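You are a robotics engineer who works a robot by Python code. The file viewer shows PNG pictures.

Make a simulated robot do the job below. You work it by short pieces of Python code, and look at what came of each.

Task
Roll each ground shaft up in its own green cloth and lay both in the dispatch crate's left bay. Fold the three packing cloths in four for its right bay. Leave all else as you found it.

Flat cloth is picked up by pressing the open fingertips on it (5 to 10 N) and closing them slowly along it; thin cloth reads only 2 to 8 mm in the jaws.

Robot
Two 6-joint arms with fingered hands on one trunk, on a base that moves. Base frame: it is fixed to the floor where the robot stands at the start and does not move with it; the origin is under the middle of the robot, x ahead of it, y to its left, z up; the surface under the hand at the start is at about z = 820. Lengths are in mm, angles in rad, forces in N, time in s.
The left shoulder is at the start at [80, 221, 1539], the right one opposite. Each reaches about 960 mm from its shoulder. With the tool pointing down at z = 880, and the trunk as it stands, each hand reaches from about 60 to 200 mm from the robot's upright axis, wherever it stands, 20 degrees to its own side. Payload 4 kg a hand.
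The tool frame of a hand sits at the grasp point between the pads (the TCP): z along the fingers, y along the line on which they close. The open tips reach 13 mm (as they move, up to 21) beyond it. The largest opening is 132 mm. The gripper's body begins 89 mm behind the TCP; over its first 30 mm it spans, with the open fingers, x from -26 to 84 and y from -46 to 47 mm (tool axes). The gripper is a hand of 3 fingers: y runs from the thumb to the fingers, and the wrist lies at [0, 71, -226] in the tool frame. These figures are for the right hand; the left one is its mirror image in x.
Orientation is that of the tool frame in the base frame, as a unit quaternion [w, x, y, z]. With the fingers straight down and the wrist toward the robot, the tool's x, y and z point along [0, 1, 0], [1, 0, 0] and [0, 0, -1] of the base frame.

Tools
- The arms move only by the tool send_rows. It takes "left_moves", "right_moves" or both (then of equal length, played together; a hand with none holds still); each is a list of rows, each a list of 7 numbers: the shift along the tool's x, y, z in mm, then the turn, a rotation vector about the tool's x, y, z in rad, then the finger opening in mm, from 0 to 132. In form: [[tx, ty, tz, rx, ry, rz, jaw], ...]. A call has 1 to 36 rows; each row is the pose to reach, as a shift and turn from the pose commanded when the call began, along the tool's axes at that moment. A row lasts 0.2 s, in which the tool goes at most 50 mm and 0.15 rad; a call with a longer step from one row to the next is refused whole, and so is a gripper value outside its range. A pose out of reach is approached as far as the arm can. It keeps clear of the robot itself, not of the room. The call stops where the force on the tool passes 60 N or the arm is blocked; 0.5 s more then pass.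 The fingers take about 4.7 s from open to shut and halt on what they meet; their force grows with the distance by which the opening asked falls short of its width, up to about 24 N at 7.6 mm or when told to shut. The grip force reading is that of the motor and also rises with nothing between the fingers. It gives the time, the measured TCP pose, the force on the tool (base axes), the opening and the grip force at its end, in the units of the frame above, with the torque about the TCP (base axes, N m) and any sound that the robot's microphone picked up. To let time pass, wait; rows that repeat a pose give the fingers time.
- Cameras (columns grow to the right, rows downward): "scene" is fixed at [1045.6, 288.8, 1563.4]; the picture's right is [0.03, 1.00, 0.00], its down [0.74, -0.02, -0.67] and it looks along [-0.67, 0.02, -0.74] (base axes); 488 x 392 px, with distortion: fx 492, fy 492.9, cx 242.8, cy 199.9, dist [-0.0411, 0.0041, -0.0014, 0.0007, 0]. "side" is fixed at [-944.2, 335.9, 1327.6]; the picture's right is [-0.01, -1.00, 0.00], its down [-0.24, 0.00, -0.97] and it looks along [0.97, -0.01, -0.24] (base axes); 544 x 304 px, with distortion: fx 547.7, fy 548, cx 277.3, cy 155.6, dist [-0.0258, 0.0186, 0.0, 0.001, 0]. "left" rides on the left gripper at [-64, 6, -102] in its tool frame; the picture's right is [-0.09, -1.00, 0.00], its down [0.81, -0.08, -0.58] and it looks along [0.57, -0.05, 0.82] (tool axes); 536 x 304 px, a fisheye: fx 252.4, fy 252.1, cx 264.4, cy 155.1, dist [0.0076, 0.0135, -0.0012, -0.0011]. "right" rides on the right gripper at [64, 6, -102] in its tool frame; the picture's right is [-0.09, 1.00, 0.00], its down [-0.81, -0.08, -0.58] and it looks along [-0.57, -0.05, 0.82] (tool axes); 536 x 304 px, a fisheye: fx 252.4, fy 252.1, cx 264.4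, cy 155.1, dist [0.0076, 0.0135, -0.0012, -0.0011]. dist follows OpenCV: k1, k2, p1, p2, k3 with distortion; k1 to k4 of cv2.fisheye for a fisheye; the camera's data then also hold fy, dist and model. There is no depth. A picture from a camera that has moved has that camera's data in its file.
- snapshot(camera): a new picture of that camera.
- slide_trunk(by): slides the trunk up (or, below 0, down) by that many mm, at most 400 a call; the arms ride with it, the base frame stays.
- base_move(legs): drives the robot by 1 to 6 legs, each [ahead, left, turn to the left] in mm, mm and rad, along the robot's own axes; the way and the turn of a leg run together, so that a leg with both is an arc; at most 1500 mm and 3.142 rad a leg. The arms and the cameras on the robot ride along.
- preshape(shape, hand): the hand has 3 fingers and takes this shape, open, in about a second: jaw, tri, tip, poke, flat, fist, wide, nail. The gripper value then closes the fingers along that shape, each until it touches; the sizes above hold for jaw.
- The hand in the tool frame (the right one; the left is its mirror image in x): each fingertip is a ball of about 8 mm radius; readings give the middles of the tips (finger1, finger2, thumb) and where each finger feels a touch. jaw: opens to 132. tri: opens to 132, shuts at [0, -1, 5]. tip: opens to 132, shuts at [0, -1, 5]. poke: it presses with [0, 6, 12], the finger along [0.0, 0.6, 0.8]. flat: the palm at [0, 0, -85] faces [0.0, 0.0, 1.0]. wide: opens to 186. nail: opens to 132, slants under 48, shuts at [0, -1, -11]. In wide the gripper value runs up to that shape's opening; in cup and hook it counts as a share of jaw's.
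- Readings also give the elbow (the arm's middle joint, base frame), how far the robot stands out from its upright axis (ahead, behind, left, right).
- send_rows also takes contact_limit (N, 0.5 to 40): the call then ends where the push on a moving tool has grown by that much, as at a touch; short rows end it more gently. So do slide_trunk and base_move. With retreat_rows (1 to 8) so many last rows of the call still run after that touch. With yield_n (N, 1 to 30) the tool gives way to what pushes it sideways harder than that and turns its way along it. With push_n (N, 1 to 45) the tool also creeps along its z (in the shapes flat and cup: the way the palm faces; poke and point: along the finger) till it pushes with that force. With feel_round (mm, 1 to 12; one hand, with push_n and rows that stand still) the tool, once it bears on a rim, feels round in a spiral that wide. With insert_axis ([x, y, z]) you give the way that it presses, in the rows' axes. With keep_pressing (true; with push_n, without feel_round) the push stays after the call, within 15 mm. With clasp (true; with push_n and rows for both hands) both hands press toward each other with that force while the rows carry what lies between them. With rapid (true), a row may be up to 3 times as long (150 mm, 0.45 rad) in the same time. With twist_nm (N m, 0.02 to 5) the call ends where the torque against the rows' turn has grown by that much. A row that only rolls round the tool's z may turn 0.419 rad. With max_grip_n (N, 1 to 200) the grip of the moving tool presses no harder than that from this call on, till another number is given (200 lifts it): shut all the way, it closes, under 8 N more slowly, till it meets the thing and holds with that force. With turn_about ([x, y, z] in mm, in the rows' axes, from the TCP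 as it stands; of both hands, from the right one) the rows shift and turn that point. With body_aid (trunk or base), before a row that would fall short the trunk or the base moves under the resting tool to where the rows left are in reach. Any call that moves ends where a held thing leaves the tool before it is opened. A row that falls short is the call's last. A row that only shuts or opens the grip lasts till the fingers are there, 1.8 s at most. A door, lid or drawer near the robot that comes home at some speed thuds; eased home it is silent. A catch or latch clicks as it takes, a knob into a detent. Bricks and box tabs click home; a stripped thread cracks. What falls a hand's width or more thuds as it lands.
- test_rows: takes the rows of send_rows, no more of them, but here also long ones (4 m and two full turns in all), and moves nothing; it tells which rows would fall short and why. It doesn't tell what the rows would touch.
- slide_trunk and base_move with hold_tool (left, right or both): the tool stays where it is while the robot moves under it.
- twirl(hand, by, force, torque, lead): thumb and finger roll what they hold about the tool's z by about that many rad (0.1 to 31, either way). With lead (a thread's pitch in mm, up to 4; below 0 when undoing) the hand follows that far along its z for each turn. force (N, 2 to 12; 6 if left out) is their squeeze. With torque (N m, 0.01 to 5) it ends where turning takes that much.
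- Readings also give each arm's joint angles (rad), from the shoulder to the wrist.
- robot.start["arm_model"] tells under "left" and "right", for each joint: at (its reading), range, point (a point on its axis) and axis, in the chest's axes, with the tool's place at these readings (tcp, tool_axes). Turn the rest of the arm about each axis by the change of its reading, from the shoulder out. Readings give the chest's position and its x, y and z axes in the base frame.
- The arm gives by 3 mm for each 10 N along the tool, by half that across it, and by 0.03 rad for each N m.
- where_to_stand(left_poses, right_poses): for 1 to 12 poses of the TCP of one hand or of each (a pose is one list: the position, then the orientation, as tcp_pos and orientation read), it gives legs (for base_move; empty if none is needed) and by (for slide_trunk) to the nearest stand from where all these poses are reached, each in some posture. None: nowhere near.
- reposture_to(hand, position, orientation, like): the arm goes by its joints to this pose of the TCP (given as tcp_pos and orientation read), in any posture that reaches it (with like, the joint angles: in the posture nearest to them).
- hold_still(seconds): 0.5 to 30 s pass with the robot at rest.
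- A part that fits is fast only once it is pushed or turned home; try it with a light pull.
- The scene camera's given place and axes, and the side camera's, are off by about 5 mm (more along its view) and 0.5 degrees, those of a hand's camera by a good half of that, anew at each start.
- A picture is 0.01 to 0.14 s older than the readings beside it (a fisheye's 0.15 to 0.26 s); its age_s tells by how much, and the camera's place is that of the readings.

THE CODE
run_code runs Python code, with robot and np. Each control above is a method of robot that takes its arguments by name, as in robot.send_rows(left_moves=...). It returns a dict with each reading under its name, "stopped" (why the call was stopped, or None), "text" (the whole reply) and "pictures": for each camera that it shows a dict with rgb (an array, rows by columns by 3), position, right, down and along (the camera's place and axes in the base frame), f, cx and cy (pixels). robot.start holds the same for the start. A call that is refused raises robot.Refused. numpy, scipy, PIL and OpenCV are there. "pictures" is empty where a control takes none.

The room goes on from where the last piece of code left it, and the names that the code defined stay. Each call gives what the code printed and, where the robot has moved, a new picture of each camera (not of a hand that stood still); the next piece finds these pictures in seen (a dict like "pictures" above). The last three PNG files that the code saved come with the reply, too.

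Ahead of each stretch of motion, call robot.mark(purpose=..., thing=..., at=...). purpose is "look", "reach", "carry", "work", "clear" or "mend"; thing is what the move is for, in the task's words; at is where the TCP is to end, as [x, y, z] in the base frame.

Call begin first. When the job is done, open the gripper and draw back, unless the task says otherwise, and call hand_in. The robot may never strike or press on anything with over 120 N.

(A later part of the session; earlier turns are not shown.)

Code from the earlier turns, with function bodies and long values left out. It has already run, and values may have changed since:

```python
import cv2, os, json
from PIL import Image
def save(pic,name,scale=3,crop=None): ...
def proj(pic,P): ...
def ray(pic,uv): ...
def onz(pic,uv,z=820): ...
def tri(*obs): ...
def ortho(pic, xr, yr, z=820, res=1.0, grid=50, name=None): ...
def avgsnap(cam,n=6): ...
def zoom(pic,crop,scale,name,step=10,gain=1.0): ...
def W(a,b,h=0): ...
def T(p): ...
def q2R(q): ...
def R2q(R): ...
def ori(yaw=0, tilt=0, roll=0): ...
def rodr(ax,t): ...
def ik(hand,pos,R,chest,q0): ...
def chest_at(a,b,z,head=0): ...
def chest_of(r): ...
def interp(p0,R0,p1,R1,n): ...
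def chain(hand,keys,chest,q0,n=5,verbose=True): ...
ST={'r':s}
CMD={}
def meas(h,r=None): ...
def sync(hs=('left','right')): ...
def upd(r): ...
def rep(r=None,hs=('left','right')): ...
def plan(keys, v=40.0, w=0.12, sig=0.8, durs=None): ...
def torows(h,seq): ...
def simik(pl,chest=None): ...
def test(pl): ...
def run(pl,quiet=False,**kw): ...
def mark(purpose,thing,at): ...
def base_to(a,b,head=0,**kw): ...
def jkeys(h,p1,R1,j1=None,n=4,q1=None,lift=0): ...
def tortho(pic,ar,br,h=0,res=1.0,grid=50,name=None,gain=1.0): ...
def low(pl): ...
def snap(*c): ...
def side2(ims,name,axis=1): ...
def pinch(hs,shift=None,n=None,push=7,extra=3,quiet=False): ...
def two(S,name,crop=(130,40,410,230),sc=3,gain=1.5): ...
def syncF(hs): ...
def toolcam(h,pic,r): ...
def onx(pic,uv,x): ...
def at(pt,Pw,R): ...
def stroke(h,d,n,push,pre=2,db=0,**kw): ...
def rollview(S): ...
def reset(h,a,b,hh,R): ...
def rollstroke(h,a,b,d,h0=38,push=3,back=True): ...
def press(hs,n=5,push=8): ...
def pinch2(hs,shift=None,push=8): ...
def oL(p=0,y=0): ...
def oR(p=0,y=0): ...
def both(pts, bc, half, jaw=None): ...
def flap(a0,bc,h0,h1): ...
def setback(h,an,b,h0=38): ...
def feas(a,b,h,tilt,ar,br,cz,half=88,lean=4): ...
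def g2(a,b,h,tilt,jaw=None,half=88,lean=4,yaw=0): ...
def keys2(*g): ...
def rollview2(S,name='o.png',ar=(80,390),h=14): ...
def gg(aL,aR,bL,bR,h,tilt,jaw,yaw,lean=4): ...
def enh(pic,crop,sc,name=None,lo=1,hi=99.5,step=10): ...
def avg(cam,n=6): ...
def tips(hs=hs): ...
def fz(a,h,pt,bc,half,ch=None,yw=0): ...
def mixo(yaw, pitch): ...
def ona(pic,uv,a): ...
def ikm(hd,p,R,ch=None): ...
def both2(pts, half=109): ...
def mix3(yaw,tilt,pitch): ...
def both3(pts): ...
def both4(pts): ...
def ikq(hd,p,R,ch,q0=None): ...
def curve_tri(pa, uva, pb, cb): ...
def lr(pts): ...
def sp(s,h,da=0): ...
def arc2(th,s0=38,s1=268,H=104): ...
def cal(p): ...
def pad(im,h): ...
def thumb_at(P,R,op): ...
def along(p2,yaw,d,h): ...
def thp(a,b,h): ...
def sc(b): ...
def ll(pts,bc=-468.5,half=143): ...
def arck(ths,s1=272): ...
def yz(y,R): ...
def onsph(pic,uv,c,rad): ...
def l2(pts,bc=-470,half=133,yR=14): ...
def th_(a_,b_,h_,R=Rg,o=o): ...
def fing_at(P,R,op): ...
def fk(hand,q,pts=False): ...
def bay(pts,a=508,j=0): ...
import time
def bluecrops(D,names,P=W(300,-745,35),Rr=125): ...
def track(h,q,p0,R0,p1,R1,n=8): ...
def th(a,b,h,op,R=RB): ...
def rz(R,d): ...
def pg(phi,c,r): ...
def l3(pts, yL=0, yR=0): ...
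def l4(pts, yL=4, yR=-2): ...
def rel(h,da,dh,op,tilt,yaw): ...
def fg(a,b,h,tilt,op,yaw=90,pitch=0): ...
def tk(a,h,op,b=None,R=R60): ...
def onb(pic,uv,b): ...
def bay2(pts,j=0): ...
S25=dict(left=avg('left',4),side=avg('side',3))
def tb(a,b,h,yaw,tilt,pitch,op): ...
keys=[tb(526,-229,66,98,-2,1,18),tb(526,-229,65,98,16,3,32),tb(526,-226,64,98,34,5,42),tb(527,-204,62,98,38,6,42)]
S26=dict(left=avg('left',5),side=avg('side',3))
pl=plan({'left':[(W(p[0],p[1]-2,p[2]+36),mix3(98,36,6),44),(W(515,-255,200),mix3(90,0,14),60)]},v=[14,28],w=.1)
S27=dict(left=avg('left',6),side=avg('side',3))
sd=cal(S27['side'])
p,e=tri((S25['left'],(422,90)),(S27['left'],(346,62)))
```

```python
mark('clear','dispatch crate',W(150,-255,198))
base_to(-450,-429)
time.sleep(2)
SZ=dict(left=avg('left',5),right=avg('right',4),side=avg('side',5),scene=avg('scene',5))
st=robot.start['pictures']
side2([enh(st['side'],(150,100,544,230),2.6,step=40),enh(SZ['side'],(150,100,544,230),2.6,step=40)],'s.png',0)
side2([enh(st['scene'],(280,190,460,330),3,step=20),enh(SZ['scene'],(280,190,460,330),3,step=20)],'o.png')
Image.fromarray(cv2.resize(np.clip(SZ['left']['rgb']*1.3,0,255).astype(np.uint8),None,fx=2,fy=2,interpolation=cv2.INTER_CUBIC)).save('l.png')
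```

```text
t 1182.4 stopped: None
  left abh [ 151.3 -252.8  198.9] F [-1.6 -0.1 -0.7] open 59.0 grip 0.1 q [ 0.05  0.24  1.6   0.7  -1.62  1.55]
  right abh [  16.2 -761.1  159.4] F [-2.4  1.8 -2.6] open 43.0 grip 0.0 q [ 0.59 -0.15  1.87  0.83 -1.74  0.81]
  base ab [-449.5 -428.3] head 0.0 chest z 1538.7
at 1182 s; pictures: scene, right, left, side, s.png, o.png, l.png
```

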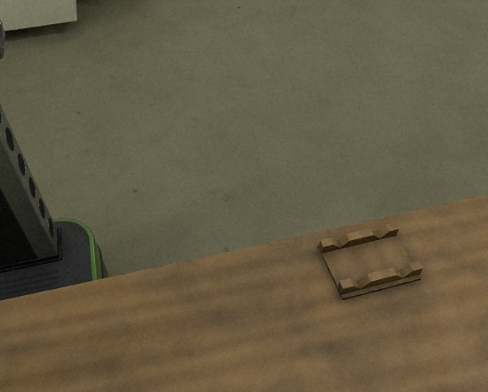

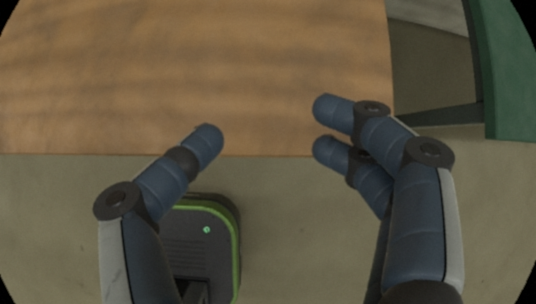

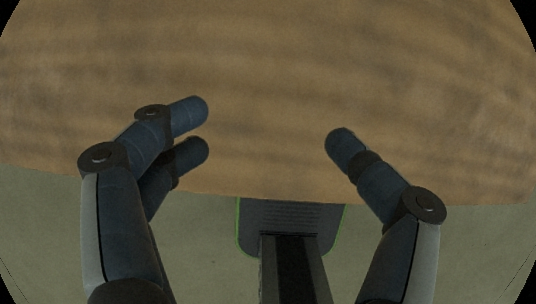

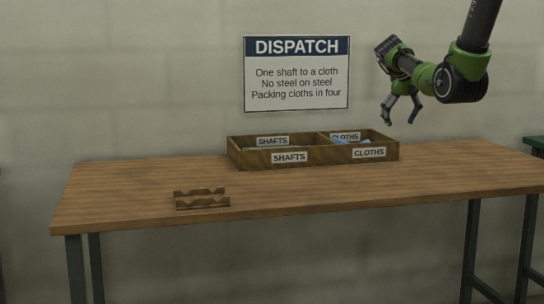

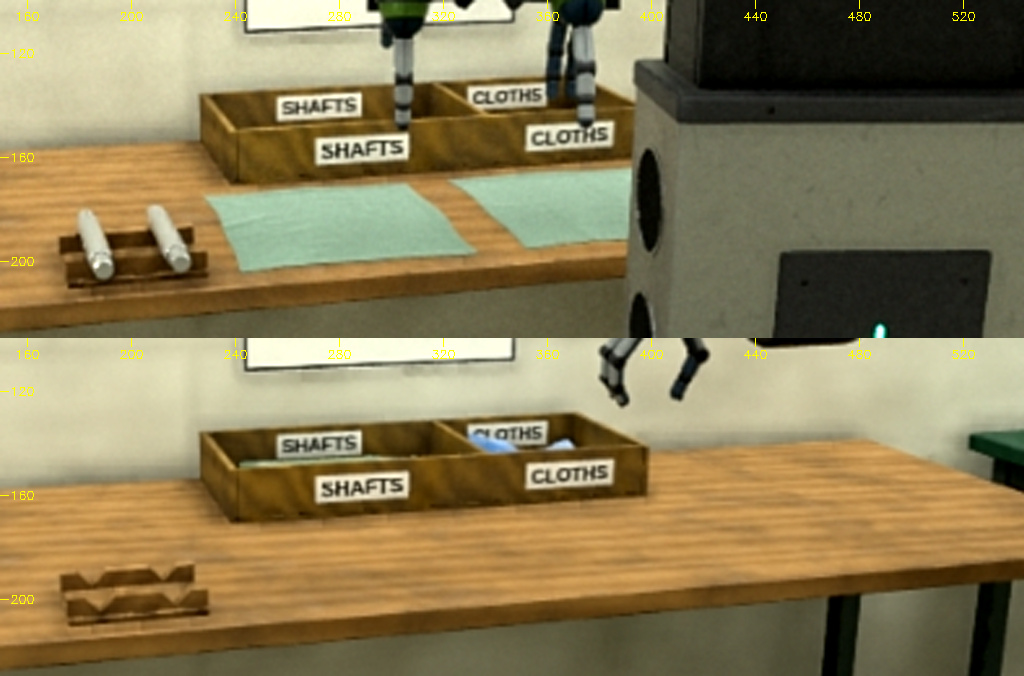

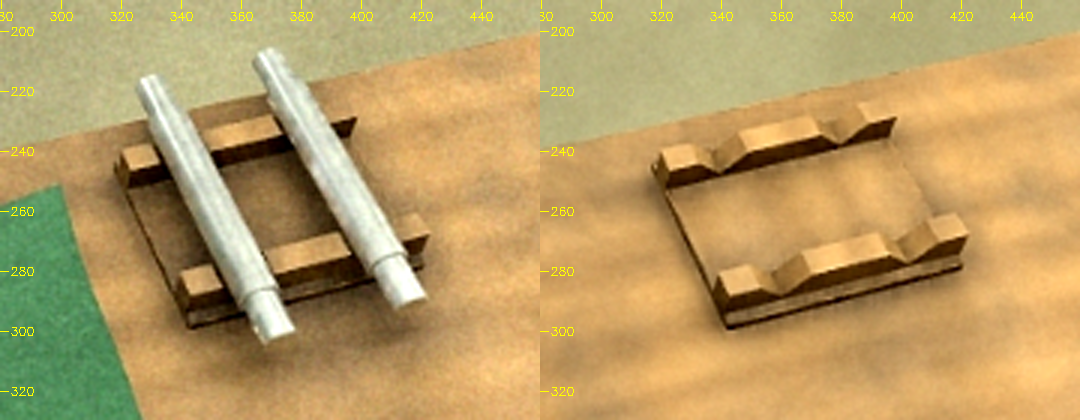

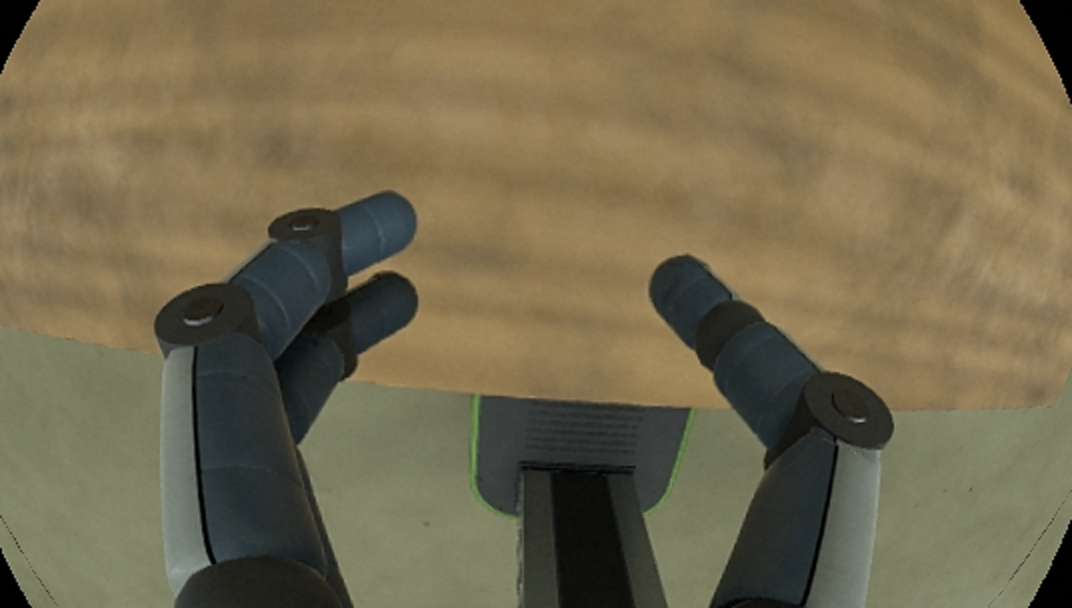

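Request:
hand_in()

```text
Handed in.
```

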